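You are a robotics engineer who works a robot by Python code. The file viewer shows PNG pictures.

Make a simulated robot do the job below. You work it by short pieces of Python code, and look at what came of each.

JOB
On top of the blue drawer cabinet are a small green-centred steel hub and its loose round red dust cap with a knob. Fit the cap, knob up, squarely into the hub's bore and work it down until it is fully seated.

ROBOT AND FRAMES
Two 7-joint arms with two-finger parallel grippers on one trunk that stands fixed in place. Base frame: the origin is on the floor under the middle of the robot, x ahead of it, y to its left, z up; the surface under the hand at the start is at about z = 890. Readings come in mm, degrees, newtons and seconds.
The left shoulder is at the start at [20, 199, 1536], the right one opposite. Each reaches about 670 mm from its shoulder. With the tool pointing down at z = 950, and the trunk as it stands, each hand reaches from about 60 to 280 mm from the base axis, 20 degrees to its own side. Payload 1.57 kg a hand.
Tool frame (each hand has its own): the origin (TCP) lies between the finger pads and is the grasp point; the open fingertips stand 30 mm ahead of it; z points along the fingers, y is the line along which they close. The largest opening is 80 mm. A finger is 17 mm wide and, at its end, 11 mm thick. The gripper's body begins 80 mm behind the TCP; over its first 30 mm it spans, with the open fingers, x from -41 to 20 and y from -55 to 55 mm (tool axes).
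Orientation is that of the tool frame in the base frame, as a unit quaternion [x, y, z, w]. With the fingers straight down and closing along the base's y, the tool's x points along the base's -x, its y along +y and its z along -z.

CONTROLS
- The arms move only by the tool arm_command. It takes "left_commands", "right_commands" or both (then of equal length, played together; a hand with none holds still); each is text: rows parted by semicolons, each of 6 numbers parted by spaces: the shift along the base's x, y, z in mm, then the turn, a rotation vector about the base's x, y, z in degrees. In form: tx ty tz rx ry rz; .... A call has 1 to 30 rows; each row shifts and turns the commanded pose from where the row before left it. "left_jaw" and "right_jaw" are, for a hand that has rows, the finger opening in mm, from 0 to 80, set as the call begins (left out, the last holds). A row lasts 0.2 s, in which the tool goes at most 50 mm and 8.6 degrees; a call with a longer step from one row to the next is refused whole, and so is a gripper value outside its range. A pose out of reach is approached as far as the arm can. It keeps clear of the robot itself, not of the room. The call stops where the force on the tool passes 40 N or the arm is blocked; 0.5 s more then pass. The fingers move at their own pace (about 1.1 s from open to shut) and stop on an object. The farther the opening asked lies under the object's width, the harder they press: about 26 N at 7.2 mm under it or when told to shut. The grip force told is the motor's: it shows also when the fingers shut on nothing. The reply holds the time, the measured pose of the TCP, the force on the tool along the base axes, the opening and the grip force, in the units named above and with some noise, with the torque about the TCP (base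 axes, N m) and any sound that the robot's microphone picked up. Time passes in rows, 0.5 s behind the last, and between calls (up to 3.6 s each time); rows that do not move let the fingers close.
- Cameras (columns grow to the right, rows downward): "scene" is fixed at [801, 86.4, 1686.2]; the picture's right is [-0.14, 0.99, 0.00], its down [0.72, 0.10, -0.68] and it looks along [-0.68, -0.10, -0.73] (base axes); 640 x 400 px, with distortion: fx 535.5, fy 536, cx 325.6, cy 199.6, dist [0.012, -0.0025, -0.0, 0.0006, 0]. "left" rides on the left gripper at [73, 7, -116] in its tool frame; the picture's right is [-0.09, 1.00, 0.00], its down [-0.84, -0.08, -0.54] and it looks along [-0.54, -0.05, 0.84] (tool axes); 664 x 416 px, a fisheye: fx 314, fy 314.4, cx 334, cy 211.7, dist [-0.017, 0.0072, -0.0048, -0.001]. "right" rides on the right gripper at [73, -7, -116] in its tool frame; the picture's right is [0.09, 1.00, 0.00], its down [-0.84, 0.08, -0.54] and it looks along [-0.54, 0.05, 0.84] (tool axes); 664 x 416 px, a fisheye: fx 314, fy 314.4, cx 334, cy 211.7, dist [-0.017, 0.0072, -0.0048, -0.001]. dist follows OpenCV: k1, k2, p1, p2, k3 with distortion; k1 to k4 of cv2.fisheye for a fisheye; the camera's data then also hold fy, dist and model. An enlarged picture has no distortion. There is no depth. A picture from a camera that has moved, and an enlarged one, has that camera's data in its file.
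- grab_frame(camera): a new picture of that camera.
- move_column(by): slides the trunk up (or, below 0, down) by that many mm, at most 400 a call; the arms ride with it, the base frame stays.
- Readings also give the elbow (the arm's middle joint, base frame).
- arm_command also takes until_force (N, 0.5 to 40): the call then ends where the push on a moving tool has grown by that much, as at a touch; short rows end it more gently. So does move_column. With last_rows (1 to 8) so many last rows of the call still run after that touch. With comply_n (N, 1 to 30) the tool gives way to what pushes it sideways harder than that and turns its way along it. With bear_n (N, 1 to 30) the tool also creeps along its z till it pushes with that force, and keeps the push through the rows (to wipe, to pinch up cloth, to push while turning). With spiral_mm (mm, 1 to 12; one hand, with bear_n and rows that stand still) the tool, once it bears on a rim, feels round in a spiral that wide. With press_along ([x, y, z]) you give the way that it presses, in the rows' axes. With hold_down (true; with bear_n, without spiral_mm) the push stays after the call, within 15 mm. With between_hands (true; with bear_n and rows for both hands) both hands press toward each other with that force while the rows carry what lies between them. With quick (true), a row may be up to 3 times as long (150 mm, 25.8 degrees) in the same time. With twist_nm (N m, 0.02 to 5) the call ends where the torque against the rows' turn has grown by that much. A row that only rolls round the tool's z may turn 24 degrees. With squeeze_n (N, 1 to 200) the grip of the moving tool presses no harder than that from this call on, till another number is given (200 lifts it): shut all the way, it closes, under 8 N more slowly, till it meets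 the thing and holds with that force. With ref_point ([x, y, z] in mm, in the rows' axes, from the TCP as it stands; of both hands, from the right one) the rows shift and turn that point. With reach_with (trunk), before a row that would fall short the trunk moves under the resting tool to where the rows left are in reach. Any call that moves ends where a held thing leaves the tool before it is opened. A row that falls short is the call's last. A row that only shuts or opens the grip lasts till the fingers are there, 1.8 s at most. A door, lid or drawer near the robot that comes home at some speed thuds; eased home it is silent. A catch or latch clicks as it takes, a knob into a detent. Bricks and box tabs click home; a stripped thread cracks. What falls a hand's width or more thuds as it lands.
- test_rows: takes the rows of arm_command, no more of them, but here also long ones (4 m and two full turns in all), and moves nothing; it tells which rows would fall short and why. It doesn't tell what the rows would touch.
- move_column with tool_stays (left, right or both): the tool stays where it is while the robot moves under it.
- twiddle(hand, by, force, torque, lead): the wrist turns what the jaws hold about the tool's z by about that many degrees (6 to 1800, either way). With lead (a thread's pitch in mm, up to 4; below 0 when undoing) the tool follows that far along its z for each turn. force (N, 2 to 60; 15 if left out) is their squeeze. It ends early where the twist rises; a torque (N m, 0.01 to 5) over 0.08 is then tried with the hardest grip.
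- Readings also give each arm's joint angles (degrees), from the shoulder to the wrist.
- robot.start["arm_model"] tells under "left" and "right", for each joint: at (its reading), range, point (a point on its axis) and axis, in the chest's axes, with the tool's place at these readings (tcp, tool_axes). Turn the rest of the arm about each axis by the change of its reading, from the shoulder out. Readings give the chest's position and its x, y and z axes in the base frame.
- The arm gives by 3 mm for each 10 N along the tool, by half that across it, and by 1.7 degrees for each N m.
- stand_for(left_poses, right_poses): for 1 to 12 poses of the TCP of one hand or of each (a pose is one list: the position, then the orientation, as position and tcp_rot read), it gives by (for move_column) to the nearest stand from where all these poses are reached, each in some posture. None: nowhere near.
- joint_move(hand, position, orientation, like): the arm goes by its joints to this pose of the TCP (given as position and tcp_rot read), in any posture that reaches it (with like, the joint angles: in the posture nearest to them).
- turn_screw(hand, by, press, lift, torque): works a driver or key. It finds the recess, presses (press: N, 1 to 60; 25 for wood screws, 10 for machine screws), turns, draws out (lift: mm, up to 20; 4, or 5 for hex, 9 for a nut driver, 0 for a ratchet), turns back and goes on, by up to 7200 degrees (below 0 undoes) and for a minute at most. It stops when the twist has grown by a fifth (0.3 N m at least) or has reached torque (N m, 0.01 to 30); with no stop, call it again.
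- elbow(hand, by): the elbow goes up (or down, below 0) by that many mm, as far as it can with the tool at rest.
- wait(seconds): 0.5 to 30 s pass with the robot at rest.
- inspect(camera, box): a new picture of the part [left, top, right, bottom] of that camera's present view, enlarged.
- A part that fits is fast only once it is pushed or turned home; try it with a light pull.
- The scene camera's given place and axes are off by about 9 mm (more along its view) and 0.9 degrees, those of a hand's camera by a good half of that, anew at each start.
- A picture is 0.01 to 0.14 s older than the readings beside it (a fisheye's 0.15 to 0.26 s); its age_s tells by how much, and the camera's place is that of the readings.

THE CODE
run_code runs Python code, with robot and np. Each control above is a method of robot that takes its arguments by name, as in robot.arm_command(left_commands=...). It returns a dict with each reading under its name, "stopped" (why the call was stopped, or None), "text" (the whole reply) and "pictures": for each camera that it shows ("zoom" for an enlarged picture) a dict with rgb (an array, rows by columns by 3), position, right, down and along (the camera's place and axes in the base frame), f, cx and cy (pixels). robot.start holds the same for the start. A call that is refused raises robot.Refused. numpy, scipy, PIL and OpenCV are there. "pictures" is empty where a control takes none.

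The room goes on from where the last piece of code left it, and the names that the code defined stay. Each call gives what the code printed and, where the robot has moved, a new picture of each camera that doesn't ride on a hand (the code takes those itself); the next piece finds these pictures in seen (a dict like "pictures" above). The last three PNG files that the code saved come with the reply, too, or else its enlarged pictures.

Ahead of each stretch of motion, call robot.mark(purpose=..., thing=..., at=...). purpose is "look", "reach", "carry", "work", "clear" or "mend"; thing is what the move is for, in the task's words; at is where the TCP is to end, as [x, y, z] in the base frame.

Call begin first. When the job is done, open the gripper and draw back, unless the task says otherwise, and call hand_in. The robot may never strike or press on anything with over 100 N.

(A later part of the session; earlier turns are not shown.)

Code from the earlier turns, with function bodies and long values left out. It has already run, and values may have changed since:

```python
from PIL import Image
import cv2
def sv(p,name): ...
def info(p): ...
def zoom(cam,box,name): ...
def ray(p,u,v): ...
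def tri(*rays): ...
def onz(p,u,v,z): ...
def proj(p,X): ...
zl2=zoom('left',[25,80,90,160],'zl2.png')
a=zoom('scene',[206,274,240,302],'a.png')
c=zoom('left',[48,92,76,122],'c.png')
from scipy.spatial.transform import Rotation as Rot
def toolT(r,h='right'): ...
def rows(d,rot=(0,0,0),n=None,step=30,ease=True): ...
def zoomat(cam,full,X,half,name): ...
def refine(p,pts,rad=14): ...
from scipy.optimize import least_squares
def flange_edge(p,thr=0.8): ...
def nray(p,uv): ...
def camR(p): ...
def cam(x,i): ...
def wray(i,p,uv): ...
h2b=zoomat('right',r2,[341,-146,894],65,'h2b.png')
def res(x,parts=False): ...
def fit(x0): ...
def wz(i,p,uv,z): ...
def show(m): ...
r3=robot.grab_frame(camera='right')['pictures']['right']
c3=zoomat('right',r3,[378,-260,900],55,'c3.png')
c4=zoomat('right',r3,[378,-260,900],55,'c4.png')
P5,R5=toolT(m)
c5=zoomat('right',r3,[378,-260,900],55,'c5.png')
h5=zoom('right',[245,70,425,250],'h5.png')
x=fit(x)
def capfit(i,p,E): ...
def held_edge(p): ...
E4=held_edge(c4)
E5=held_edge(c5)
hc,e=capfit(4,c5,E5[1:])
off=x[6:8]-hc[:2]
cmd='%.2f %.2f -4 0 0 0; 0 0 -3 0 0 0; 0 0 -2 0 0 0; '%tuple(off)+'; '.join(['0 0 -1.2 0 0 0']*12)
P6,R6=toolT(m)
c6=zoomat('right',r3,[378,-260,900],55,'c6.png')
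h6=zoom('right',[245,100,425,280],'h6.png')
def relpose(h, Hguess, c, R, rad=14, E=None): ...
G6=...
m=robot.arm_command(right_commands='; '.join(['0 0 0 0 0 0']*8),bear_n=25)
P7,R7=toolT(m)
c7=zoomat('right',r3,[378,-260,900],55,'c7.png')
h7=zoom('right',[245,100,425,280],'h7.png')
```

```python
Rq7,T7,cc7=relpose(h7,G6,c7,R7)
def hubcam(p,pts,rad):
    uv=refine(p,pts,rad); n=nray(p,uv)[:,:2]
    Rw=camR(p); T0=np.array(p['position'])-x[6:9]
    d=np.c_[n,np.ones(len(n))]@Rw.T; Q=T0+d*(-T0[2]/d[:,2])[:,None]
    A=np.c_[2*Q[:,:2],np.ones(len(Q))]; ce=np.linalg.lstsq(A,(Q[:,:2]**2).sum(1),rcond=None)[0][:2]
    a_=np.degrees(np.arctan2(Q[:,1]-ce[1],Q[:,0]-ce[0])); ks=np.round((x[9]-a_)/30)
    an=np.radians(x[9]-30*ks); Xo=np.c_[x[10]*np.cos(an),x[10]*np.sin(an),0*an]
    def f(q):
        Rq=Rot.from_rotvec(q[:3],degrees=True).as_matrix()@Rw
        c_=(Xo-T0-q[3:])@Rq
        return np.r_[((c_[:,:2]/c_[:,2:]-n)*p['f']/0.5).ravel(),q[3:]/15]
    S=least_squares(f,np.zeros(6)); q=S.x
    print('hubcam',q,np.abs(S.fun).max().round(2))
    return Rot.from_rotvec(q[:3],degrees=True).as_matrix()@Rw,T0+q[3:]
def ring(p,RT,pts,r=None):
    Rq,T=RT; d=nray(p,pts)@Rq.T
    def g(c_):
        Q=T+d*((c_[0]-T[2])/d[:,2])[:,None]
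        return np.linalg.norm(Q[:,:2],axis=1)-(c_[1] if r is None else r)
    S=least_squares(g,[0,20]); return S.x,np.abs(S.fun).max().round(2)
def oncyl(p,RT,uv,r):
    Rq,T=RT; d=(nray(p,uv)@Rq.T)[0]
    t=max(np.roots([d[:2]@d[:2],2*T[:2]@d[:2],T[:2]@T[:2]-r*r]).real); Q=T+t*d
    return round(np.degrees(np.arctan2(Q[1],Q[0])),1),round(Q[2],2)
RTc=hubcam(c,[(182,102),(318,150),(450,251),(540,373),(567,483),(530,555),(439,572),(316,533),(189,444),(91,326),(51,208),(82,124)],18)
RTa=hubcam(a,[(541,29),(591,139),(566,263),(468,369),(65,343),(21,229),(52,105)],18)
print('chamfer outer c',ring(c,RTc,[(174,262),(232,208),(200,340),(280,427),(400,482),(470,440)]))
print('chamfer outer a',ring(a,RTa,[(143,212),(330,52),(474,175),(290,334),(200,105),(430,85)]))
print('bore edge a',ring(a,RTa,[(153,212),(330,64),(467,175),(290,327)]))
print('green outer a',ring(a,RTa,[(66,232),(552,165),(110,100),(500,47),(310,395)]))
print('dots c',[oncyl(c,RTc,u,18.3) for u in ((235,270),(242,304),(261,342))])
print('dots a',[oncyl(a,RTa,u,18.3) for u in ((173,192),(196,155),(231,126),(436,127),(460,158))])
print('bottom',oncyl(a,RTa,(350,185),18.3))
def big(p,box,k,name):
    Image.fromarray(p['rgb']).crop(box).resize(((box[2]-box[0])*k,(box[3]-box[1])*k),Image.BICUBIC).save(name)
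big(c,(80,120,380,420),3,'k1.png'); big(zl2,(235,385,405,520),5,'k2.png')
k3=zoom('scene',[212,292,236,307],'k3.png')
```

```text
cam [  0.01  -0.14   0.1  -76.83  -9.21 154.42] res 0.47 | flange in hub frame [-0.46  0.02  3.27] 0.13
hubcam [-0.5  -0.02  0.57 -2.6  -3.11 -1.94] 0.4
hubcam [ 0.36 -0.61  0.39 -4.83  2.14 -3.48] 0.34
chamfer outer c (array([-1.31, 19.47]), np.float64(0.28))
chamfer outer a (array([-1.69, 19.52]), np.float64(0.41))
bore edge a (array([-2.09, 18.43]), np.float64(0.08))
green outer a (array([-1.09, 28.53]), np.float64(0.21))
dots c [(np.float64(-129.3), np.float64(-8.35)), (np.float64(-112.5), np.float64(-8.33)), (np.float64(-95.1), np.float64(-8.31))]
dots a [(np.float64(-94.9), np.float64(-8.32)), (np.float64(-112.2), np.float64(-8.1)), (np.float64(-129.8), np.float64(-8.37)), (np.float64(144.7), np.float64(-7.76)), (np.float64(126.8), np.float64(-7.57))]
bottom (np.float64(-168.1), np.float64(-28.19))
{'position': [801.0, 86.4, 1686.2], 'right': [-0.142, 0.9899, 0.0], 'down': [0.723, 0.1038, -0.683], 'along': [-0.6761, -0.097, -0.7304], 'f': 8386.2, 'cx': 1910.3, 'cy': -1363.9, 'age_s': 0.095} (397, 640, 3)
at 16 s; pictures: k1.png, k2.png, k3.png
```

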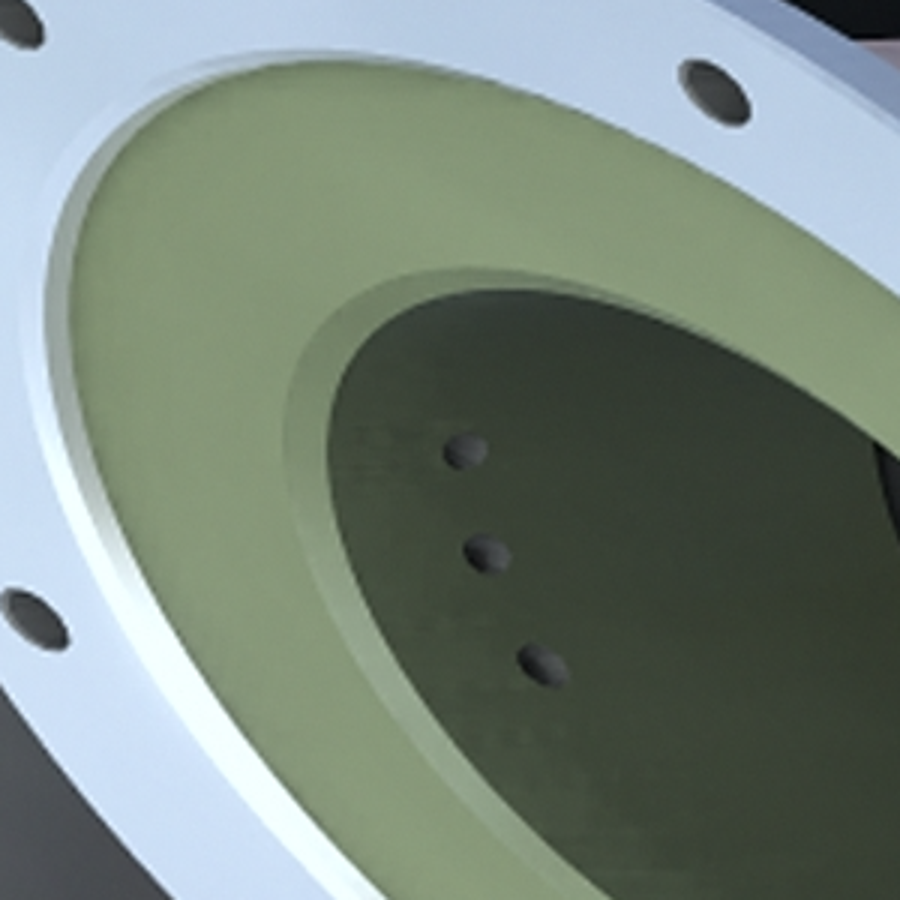

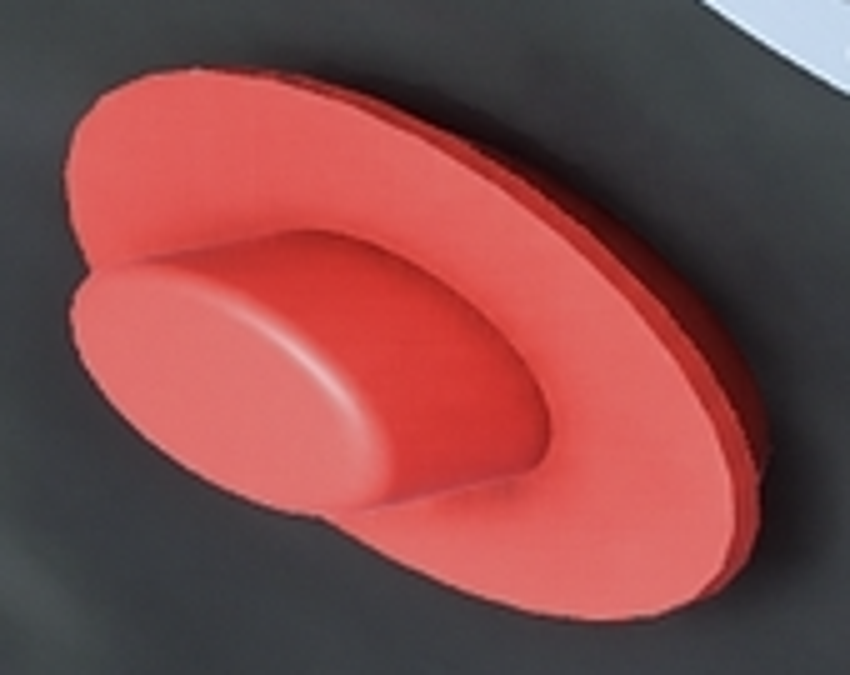

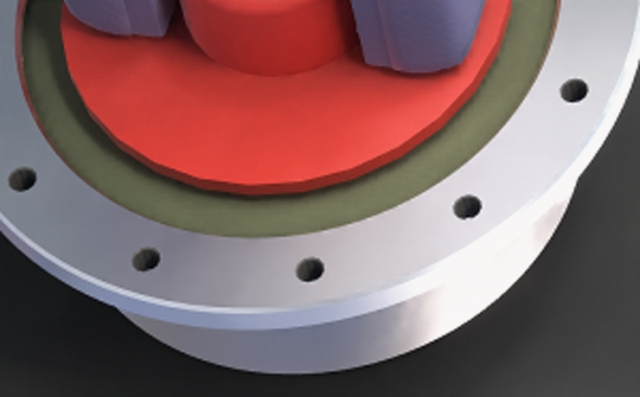

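```python
robot.mark(purpose='work',thing='red dust cap',at=[327.6,-154.6,949])
cmd=['-0.6 0 0 0 0 0','-0.6 0 0 0 0 3']+['0 0 0 0 0 4']*2+['0 0 0 0 0 2','0 0 0 0 0 -3']+['0 0 0 0 0 -4']*2+['0 0 0 0 0 -2']+['0 0 0 0 0 0']*2
m=robot.arm_command(right_commands='; '.join(cmd),bear_n=30)
show(m)
def look(m):
    P,R=toolT(m)
    cz=robot.inspect(camera='right',box=cbox)['pictures']['zoom']; sv(cz,'cz.png')
    hz=robot.inspect(camera='right',box=[245,100,425,280])['pictures']['zoom']; sv(hz,'hz.png')
    sz=robot.inspect(camera='scene',box=[203,280,243,310])['pictures']['zoom']; sv(sz,'sz.png')
    return P,R,cz,hz,sz
u,v=proj(r3,np.array([378,-260,900.]))[0]; cbox=[int(u-55),int(v-55),int(u+55),int(v+55)]
P8,R8,c8,h8,sz8=look(m)
try: relpose(h8,G6,c8,R8)
except Exception as e: print(e)
```

```text
t 18.0 stopped None
  position [330.8, -154.4, 949.7]
  tcp_rot [-0.004, 1.0, 0.001, 0.003]
  contact_force [-2.7, -0.7, 28.8]
  wrist_torque [-0.06, 0.07, 0.08]
  gripper_width 20.7
  gripper_force 25.6
  joint angles [23.8, 17.8, -31.4, 92.0, 27.4, -102.9, 30.9]
["right joints allow a turn about the tool's z of: [150.0, -230.0]"]
cam [  0.01  -0.1   -0.5  -78.19  -9.17 153.52] res 0.52 | flange in hub frame [-0.53 -0.    3.39] 0.11
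at 18 s; pictures: scene, cz.png, hz.png, sz.png
```

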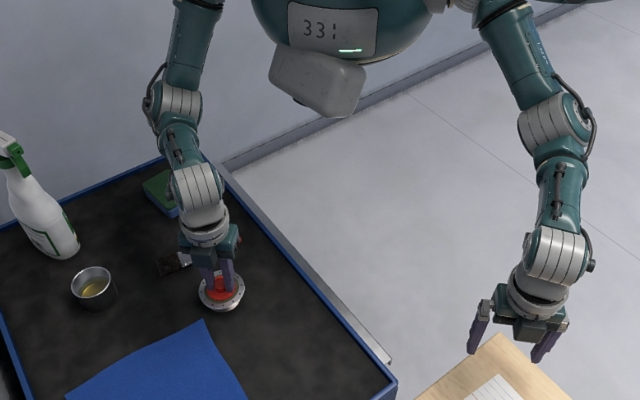

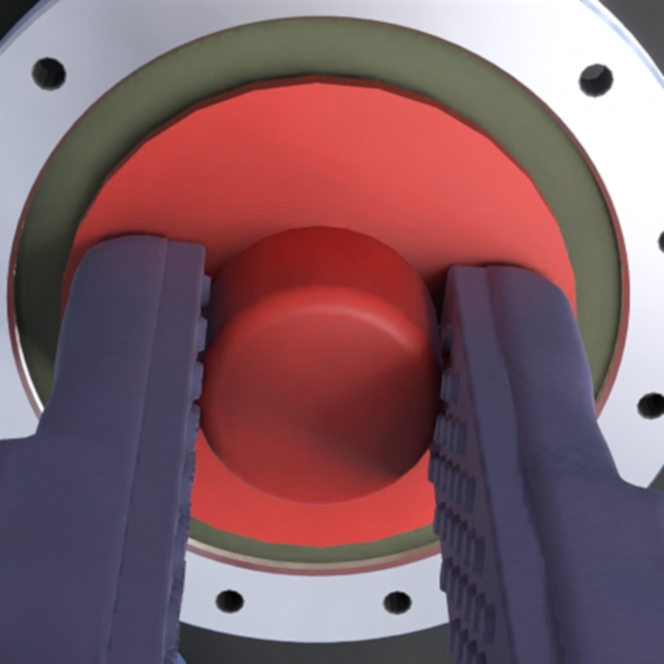

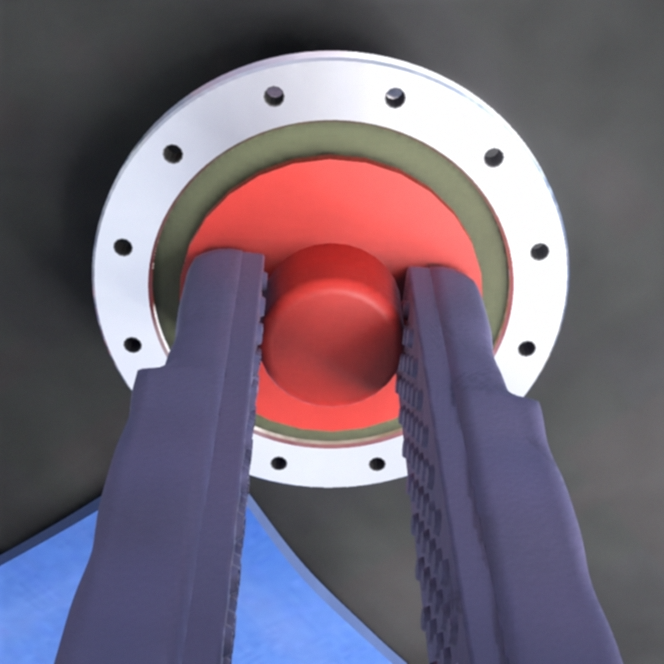

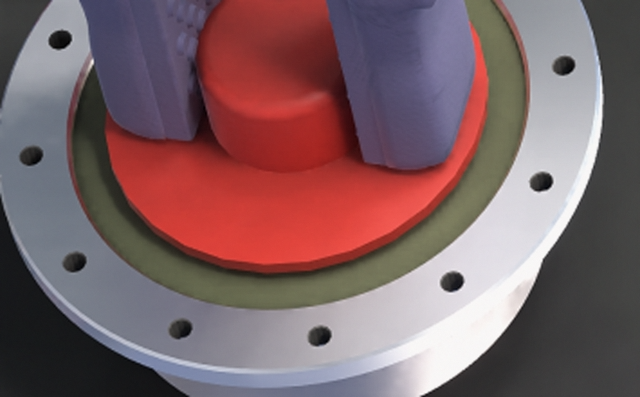

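```python
from scipy.ndimage import map_coordinates,gaussian_filter1d
def circ_edge(p,RT,cen,r,angs,span=1.2,chan=None,sign=-1):
    Rq,T=RT; im=p['rgb'].astype(float); out=[]
    I=im[...,0] if chan is None else chan(im)
    for an in angs:
        rr=r+np.linspace(-span,span,97)
        X=np.array(cen)+np.c_[rr*np.cos(np.radians(an)),rr*np.sin(np.radians(an)),0*rr]
        c_=(X-T)@Rq; u=p['cx']+p['f']*c_[:,0]/c_[:,2]; v=p['cy']+p['f']*c_[:,1]/c_[:,2]
        g=gaussian_filter1d(map_coordinates(I,[v,u],order=1),3,order=1)*sign
        k=np.argmax(g); out.append((u[k],v[k]))
    return np.array(out)
def joint(obs,tilt=True,r=None):
    def g(q):
        n=np.array([np.tan(np.radians(q[4])),np.tan(np.radians(q[5])),1]);o=[]
        for p,(Rq,T),E in obs:
            d=nray(p,E)@Rq.T; Q=T+d*(((q[:3]-T)@n)/(d@n))[:,None]
            o+=list(np.linalg.norm(Q-q[:3],axis=1)-q[3])
        return np.r_[o,q[4:]*(0.01 if tilt else 100),(q[3]-x[14])*2]
    S=least_squares(g,[0,0,3,23.7,0,0],loss='soft_l1',f_scale=0.15); print('flange x,y,z,r,tilt',S.x,np.abs(S.fun).max().round(2)); return S.x
RTs=hubcam(sz8,[(563,65),(541,181),(452,281),(319,336),(180,328),(75,262),(31,155),(59,39)],20)
Es=circ_edge(sz8,RTs,[-0.3,0,3],23.75,range(-55,135,5))
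Eb=circ_edge(sz8,RTs,[-0.3,0,1],23.75,range(-10,90,5),chan=lambda im:np.clip((im[...,0]-im[...,1])/(im[...,0]+im[...,1]+1),0,0.4),span=1.5)
Rq8,T8,_=relpose(h8,G6,c8,R8)
obs=[(sz8,RTs,Es),(c8,(Rq8,T8),held_edge(c8)[1:])]
q=joint(obs,False);joint(obs,True)
d=nray(sz8,Eb)@RTs[0].T;T=RTs[1]
print('lower edge z',least_squares(lambda z_:np.linalg.norm((T+d*((z_[0]-T[2])/d[:,2])[:,None])[:,:2]-q[:2],axis=1)-q[3],[1]).x)
im=cv2.resize(sz8['rgb'],None,fx=2,fy=2,interpolation=cv2.INTER_CUBIC)
for u,v in Es: cv2.circle(im,(int(round(2*u+.5)),int(round(2*v+.5))),2,(255,255,0),-1)
for u,v in Eb: cv2.circle(im,(int(round(2*u+.5)),int(round(2*v+.5))),2,(0,255,255),-1)
Image.fromarray(im).save('k1.png')
```

```text
hubcam [ 0.38 -0.67 -0.33 -5.59 -3.74 -3.46] 0.53
cam [  0.01  -0.1   -0.5  -78.19  -9.17 153.52] res 0.52 | flange in hub frame [-0.53 -0.    3.39] 0.11
flange x,y,z,r,tilt [-0.    0.03  2.38 23.92  0.   -0.  ] 0.51
flange x,y,z,r,tilt [ 0.01  0.05  2.33 23.91 -0.07 -0.23] 0.51
lower edge z [0.12]
at 18 s; pictures: k1.png
```

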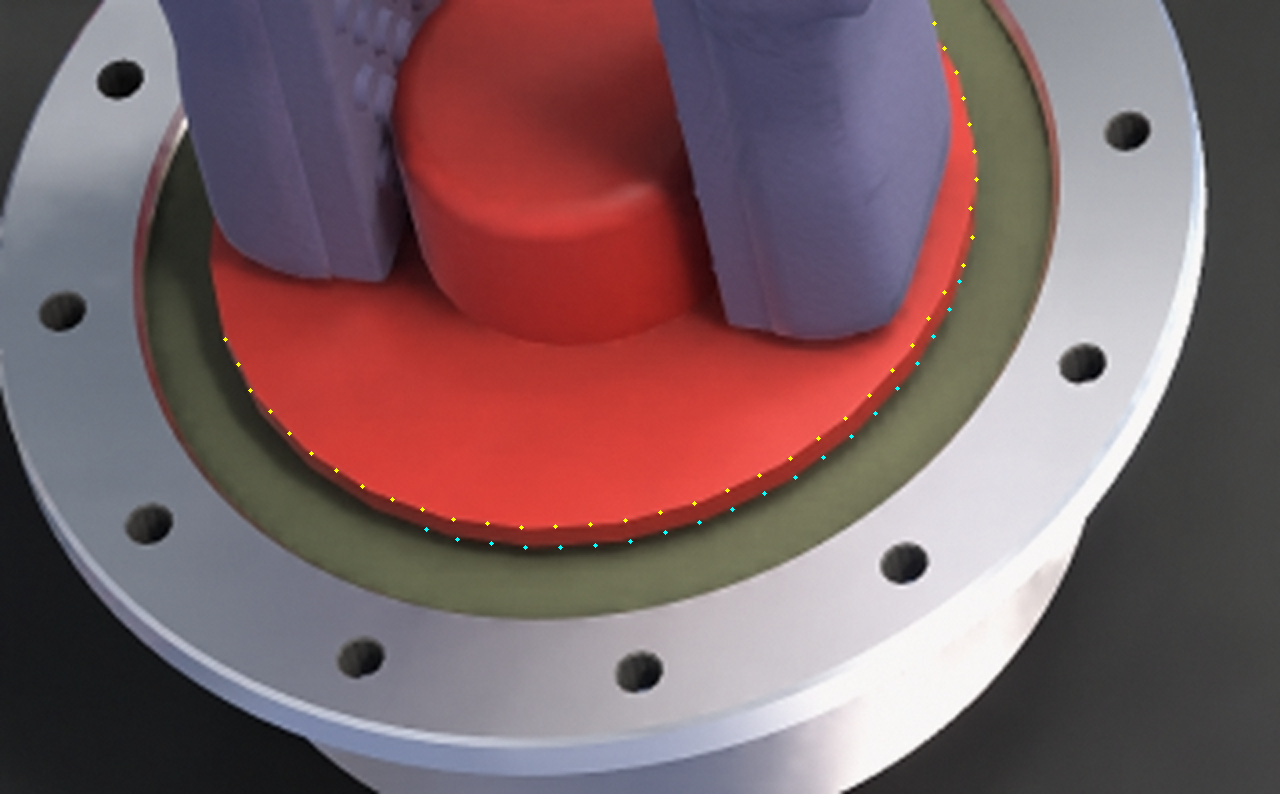

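```python
robot.mark(purpose='work',thing='red dust cap',at=[330.8,-154.4,953])
m=robot.arm_command(right_commands='0 0 2.5 0 0 0; 0 0 3 0 0 0; 0 0 2.5 0 0 0; 0 0 1.5 0 0 0; 0 0 1 0 0 0; 0 0 0.5 0 0 0; 0 0 0 0 0 0; 0 0 0 0 0 0; 0 0 0 0 0 0')
show(m)
P9,R9,c9,h9,sz9=look(m)
try: relpose(h9,G6,c9,R9)
except Exception as e: print(e)
```

```text
t 19.9 stopped None
  position [327.2, -154.1, 951.8]
  tcp_rot [-0.002, 1.0, 0.001, 0.001]
  contact_force [0.5, 0.7, 2.9]
  wrist_torque [0.0, -0.14, 0.03]
  gripper_width 20.7
  gripper_force 25.8
  joint angles [23.4, 18.0, -31.3, 92.7, 27.5, -103.3, 31.2]
["right joints allow a turn about the tool's z of: [150.0, -230.0]"]
cam [ -0.02  -0.15  -0.34 -77.76  -8.99 153.79] res 0.51 | flange in hub frame [-0.45  0.02  3.24] 0.15
at 20 s; pictures: scene, cz.png, hz.png, sz.png
```

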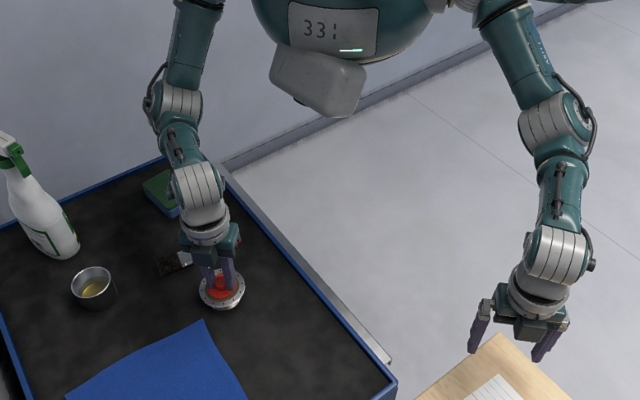

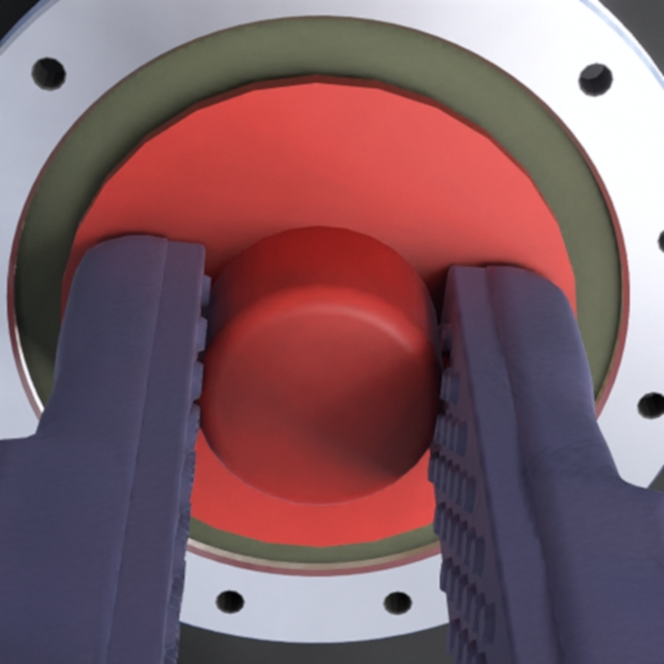

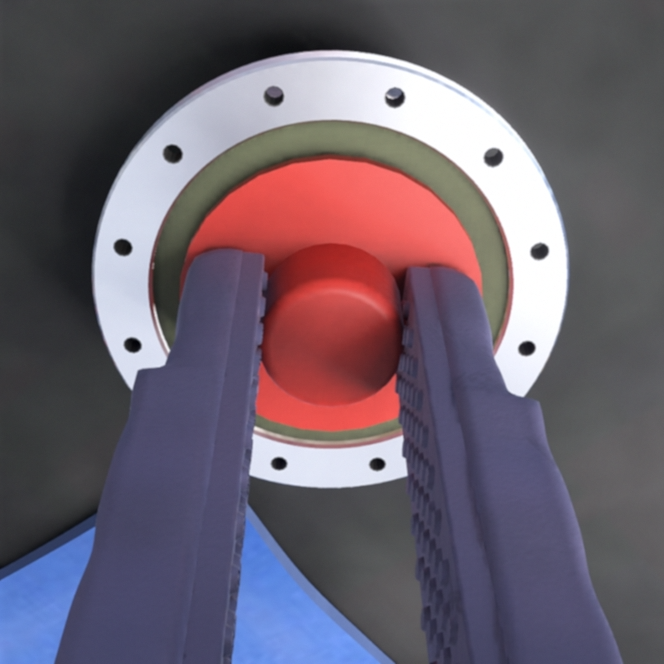

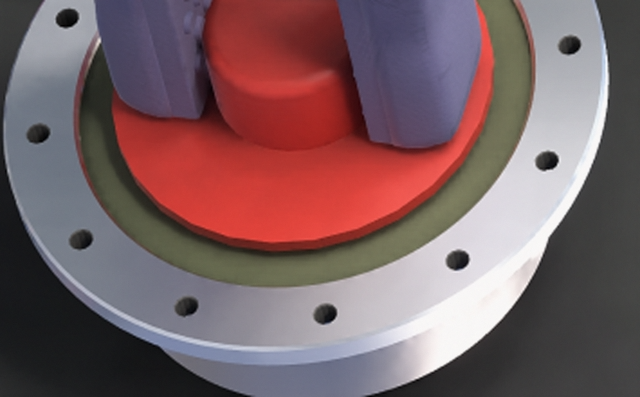

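```python
robot.mark(purpose='work',thing='red dust cap',at=[327.2,-154.1,955])
m=robot.arm_command(right_commands='0 0 1.5 0 0 0; 0 0 1.5 0 0 0; 0 0 1.2 0 0 0; 0 0 0 0 0 0; 0 0 0 0 0 0; 0 0 0 0 0 0')
show(m)
P10,R10,c10,h10,sz10=look(m)
try: relpose(h10,G6,c10,R10)
except Exception as e: print(e)
```

```text
t 21.2 stopped None
  position [327.6, -154.0, 954.6]
  tcp_rot [-0.002, 1.0, 0.001, 0.0]
  contact_force [-0.3, 0.3, -2.4]
  wrist_torque [0.01, 0.03, -0.02]
  gripper_width 20.7
  gripper_force 25.8
  joint angles [23.7, 18.0, -31.1, 93.1, 27.8, -104.1, 31.3]
["right joints allow a turn about the tool's z of: [150.0, -230.0]"]
cam [ -0.03  -0.33  -0.33 -77.91  -8.99 153.74] res 1.08 | flange in hub frame [-0.5   0.02  3.36] 0.14
at 21 s; pictures: scene, cz.png, hz.png, sz.png
```

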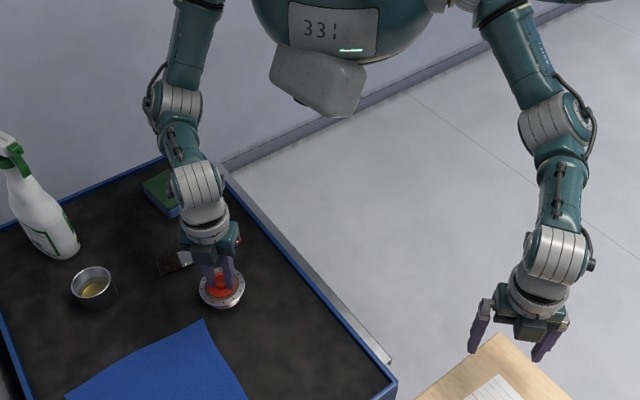

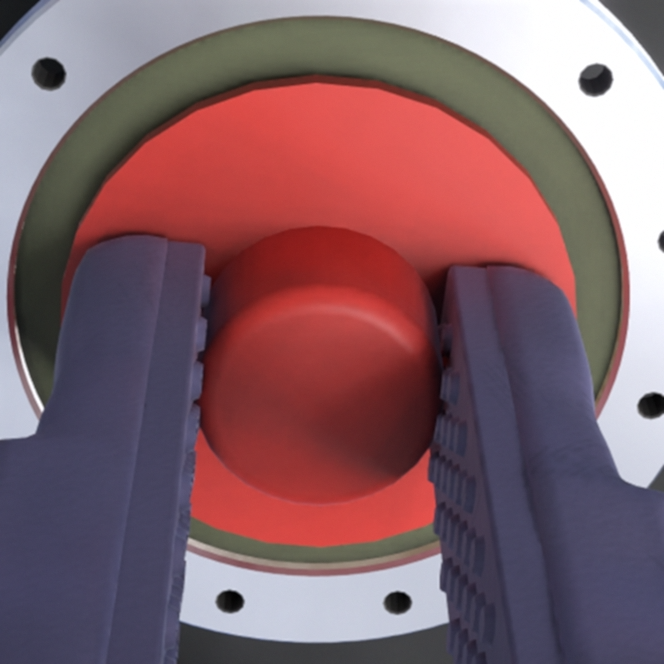

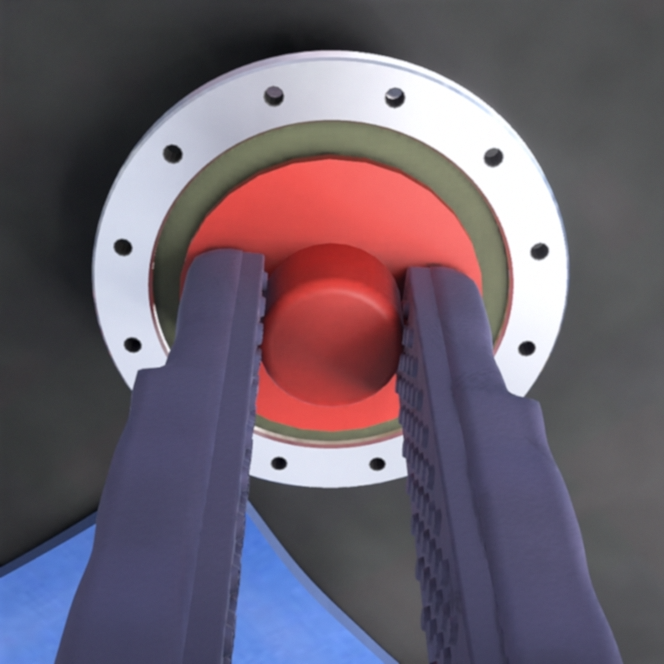

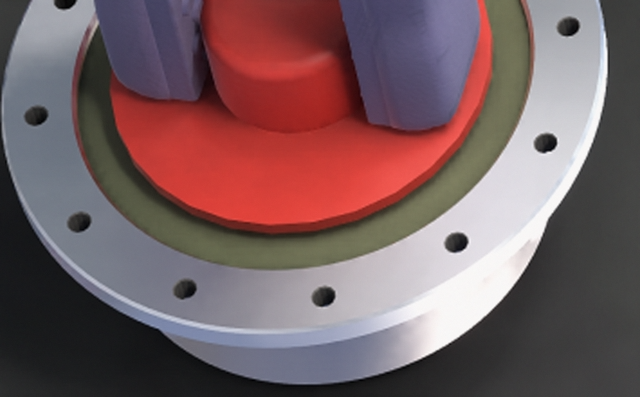

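```python
robot.mark(purpose='carry',thing='hub with its red dust cap',at=[327.6,-154.0,951.7])
m=robot.arm_command(right_commands='; '.join(['0 0 -1.2 0 0 0']*5),until_force=3.5)
show(m)
```

```text
t 22.8 stopped stopped in row 5 (right hand): the force on the tool changed by as much as was asked; the commanded pose now lies on the row's line, as far along as the tool got
  position [327.2, -154.7, 951.2]
  tcp_rot [-0.002, 1.0, 0.001, 0.001]
  contact_force [0.0, 0.1, -0.6]
  wrist_torque [-0.03, -0.06, 0.01]
  gripper_width 20.7
  gripper_force 26.4
  joint angles [23.6, 17.9, -31.3, 92.4, 27.5, -103.4, 31.1]
["right joints allow a turn about the tool's z of: [150.0, -230.0]", "stopped in row 5 (right hand): the force on the tool changed by as much as was asked; the commanded pose now lies on the row's line, as far along as the tool got"]
at 23 s; pictures: scene
```

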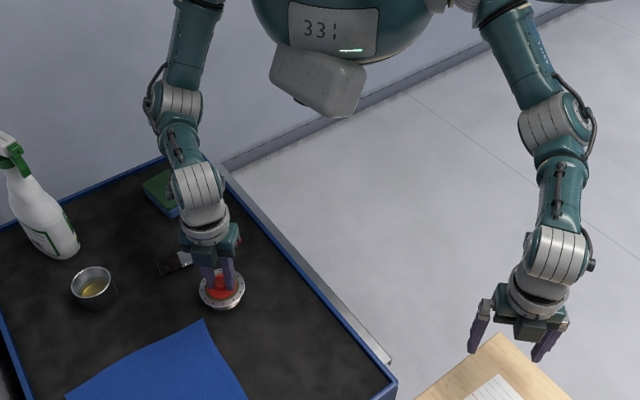

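```python
cmd='0 0 0 0 0 0; 0 0 0 0 0 0; 0 0 0 0 0 0; '+rows([0,0,100],n=5)
t=robot.test_rows(right_commands=cmd)['text']; print(t)
if 'would fall short' not in t:
    robot.mark(purpose='clear',thing='red dust cap',at=[327.2,-154.7,1051])
    m=robot.arm_command(right_commands=cmd,right_jaw=60)
    show(m)
    Pf,Rf=toolT(m)
    szf=zoom('scene',[190,260,256,318],'sz.png')
    rf=robot.grab_frame(camera='right')['pictures']['right']; sv(rf,'rf.png')
    hf=zoomat('right',rf,[331,-153,918],60,'hf.png')
```

```text
every row is in reach
t 25.6 stopped None
  position [326.3, -154.9, 1051.8]
  tcp_rot [-0.002, 1.0, 0.001, 0.001]
  contact_force [1.2, 0.1, -0.5]
  wrist_torque [0.01, -0.01, 0.02]
  gripper_width 59.7
  gripper_force 0.0
  joint angles [40.5, 28.8, -41.2, 106.3, 50.9, -115.1, 49.3]
["right joints allow a turn about the tool's z of: [120.0, -230.0]"]
{'position': [801.0, 86.4, 1686.2], 'right': [-0.142, 0.9899, 0.0], 'down': [0.723, 0.1038, -0.683], 'along': [-0.6761, -0.097, -0.7304], 'f': 3671.9, 'cx': 1023.0, 'cy': -413.7, 'age_s': 0.107} (397, 640, 3)
{'position': [252.7, -160.7, 1167.0], 'right': [-0.0973, 0.9953, -0.0002], 'down': [0.836, 0.0818, 0.5425], 'along': [0.5399, 0.0526, -0.8401], 'f': 1557.9, 'cx': 331.8, 'cy': 786.3, 'age_s': 0.208} (664, 664, 3)
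at 26 s; pictures: scene, sz.png, rf.png, hf.png
```

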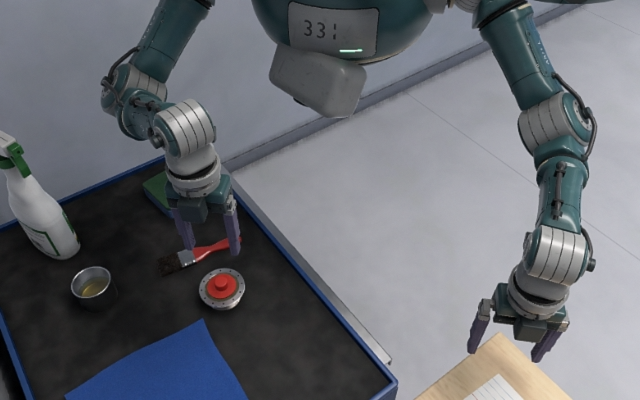

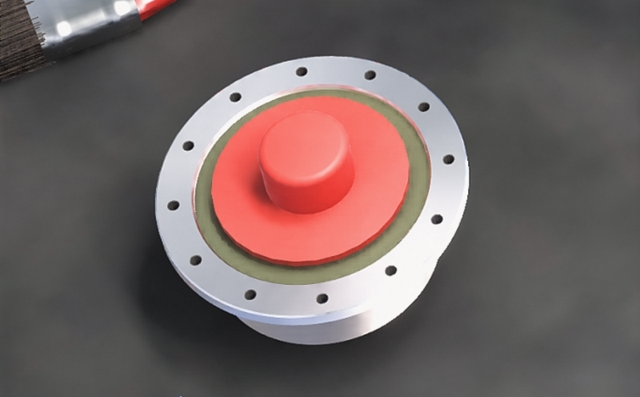

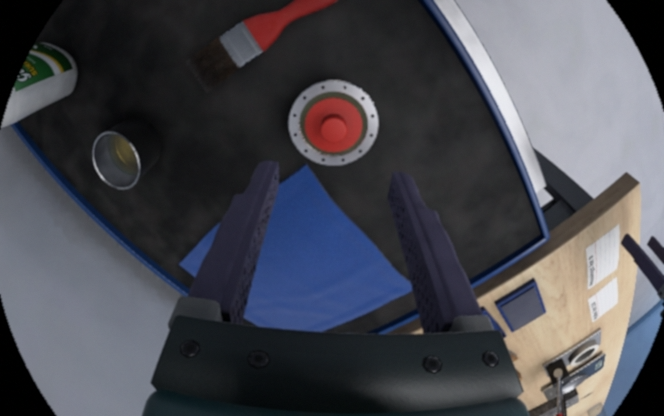

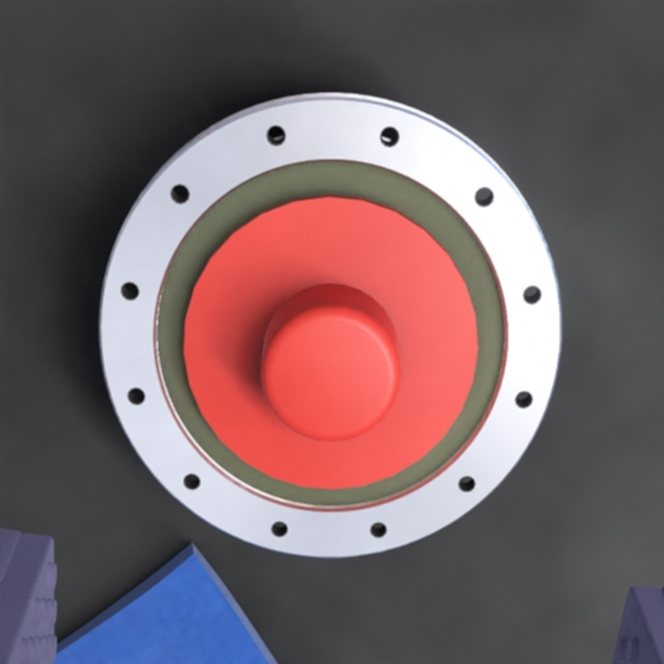

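```python
RT1=hubcam(szf,[(302,72),(370,75),(424,107),(448,159),(436,219),(391,271),(321,299),(250,295),(195,260),(173,205),(188,146),(235,97)],10)
RT2=hubcam(hf,[(276,133),(389,133),(484,196),(532,294),(523,399),(466,483),(378,530),(279,528),(192,481),(136,396),(129,290),(180,193)],15)
ch=lambda im:im[...,0]
E1=circ_edge(szf,RT1,[0,0,2.3],23.9,range(0,360,7),span=0.9); E2=circ_edge(hf,RT2,[0,0,2.3],23.9,range(0,360,7),span=0.9)
joint([(szf,RT1,E1),(hf,RT2,E2)],True)
```

```text
hubcam [ 0.43 -0.5  -0.28 -0.03 -3.59 -4.43] 0.38
hubcam [ 0.22 -0.17 -0.37 -3.56 -1.44  4.53] 0.3
flange x,y,z,r,tilt [-0.03 -0.03  2.3  23.92  0.04  0.09] 0.46
at 26 s; pictures: none, as the robot has not moved
```

Request:
hand_in()

```text
Handed in.
```

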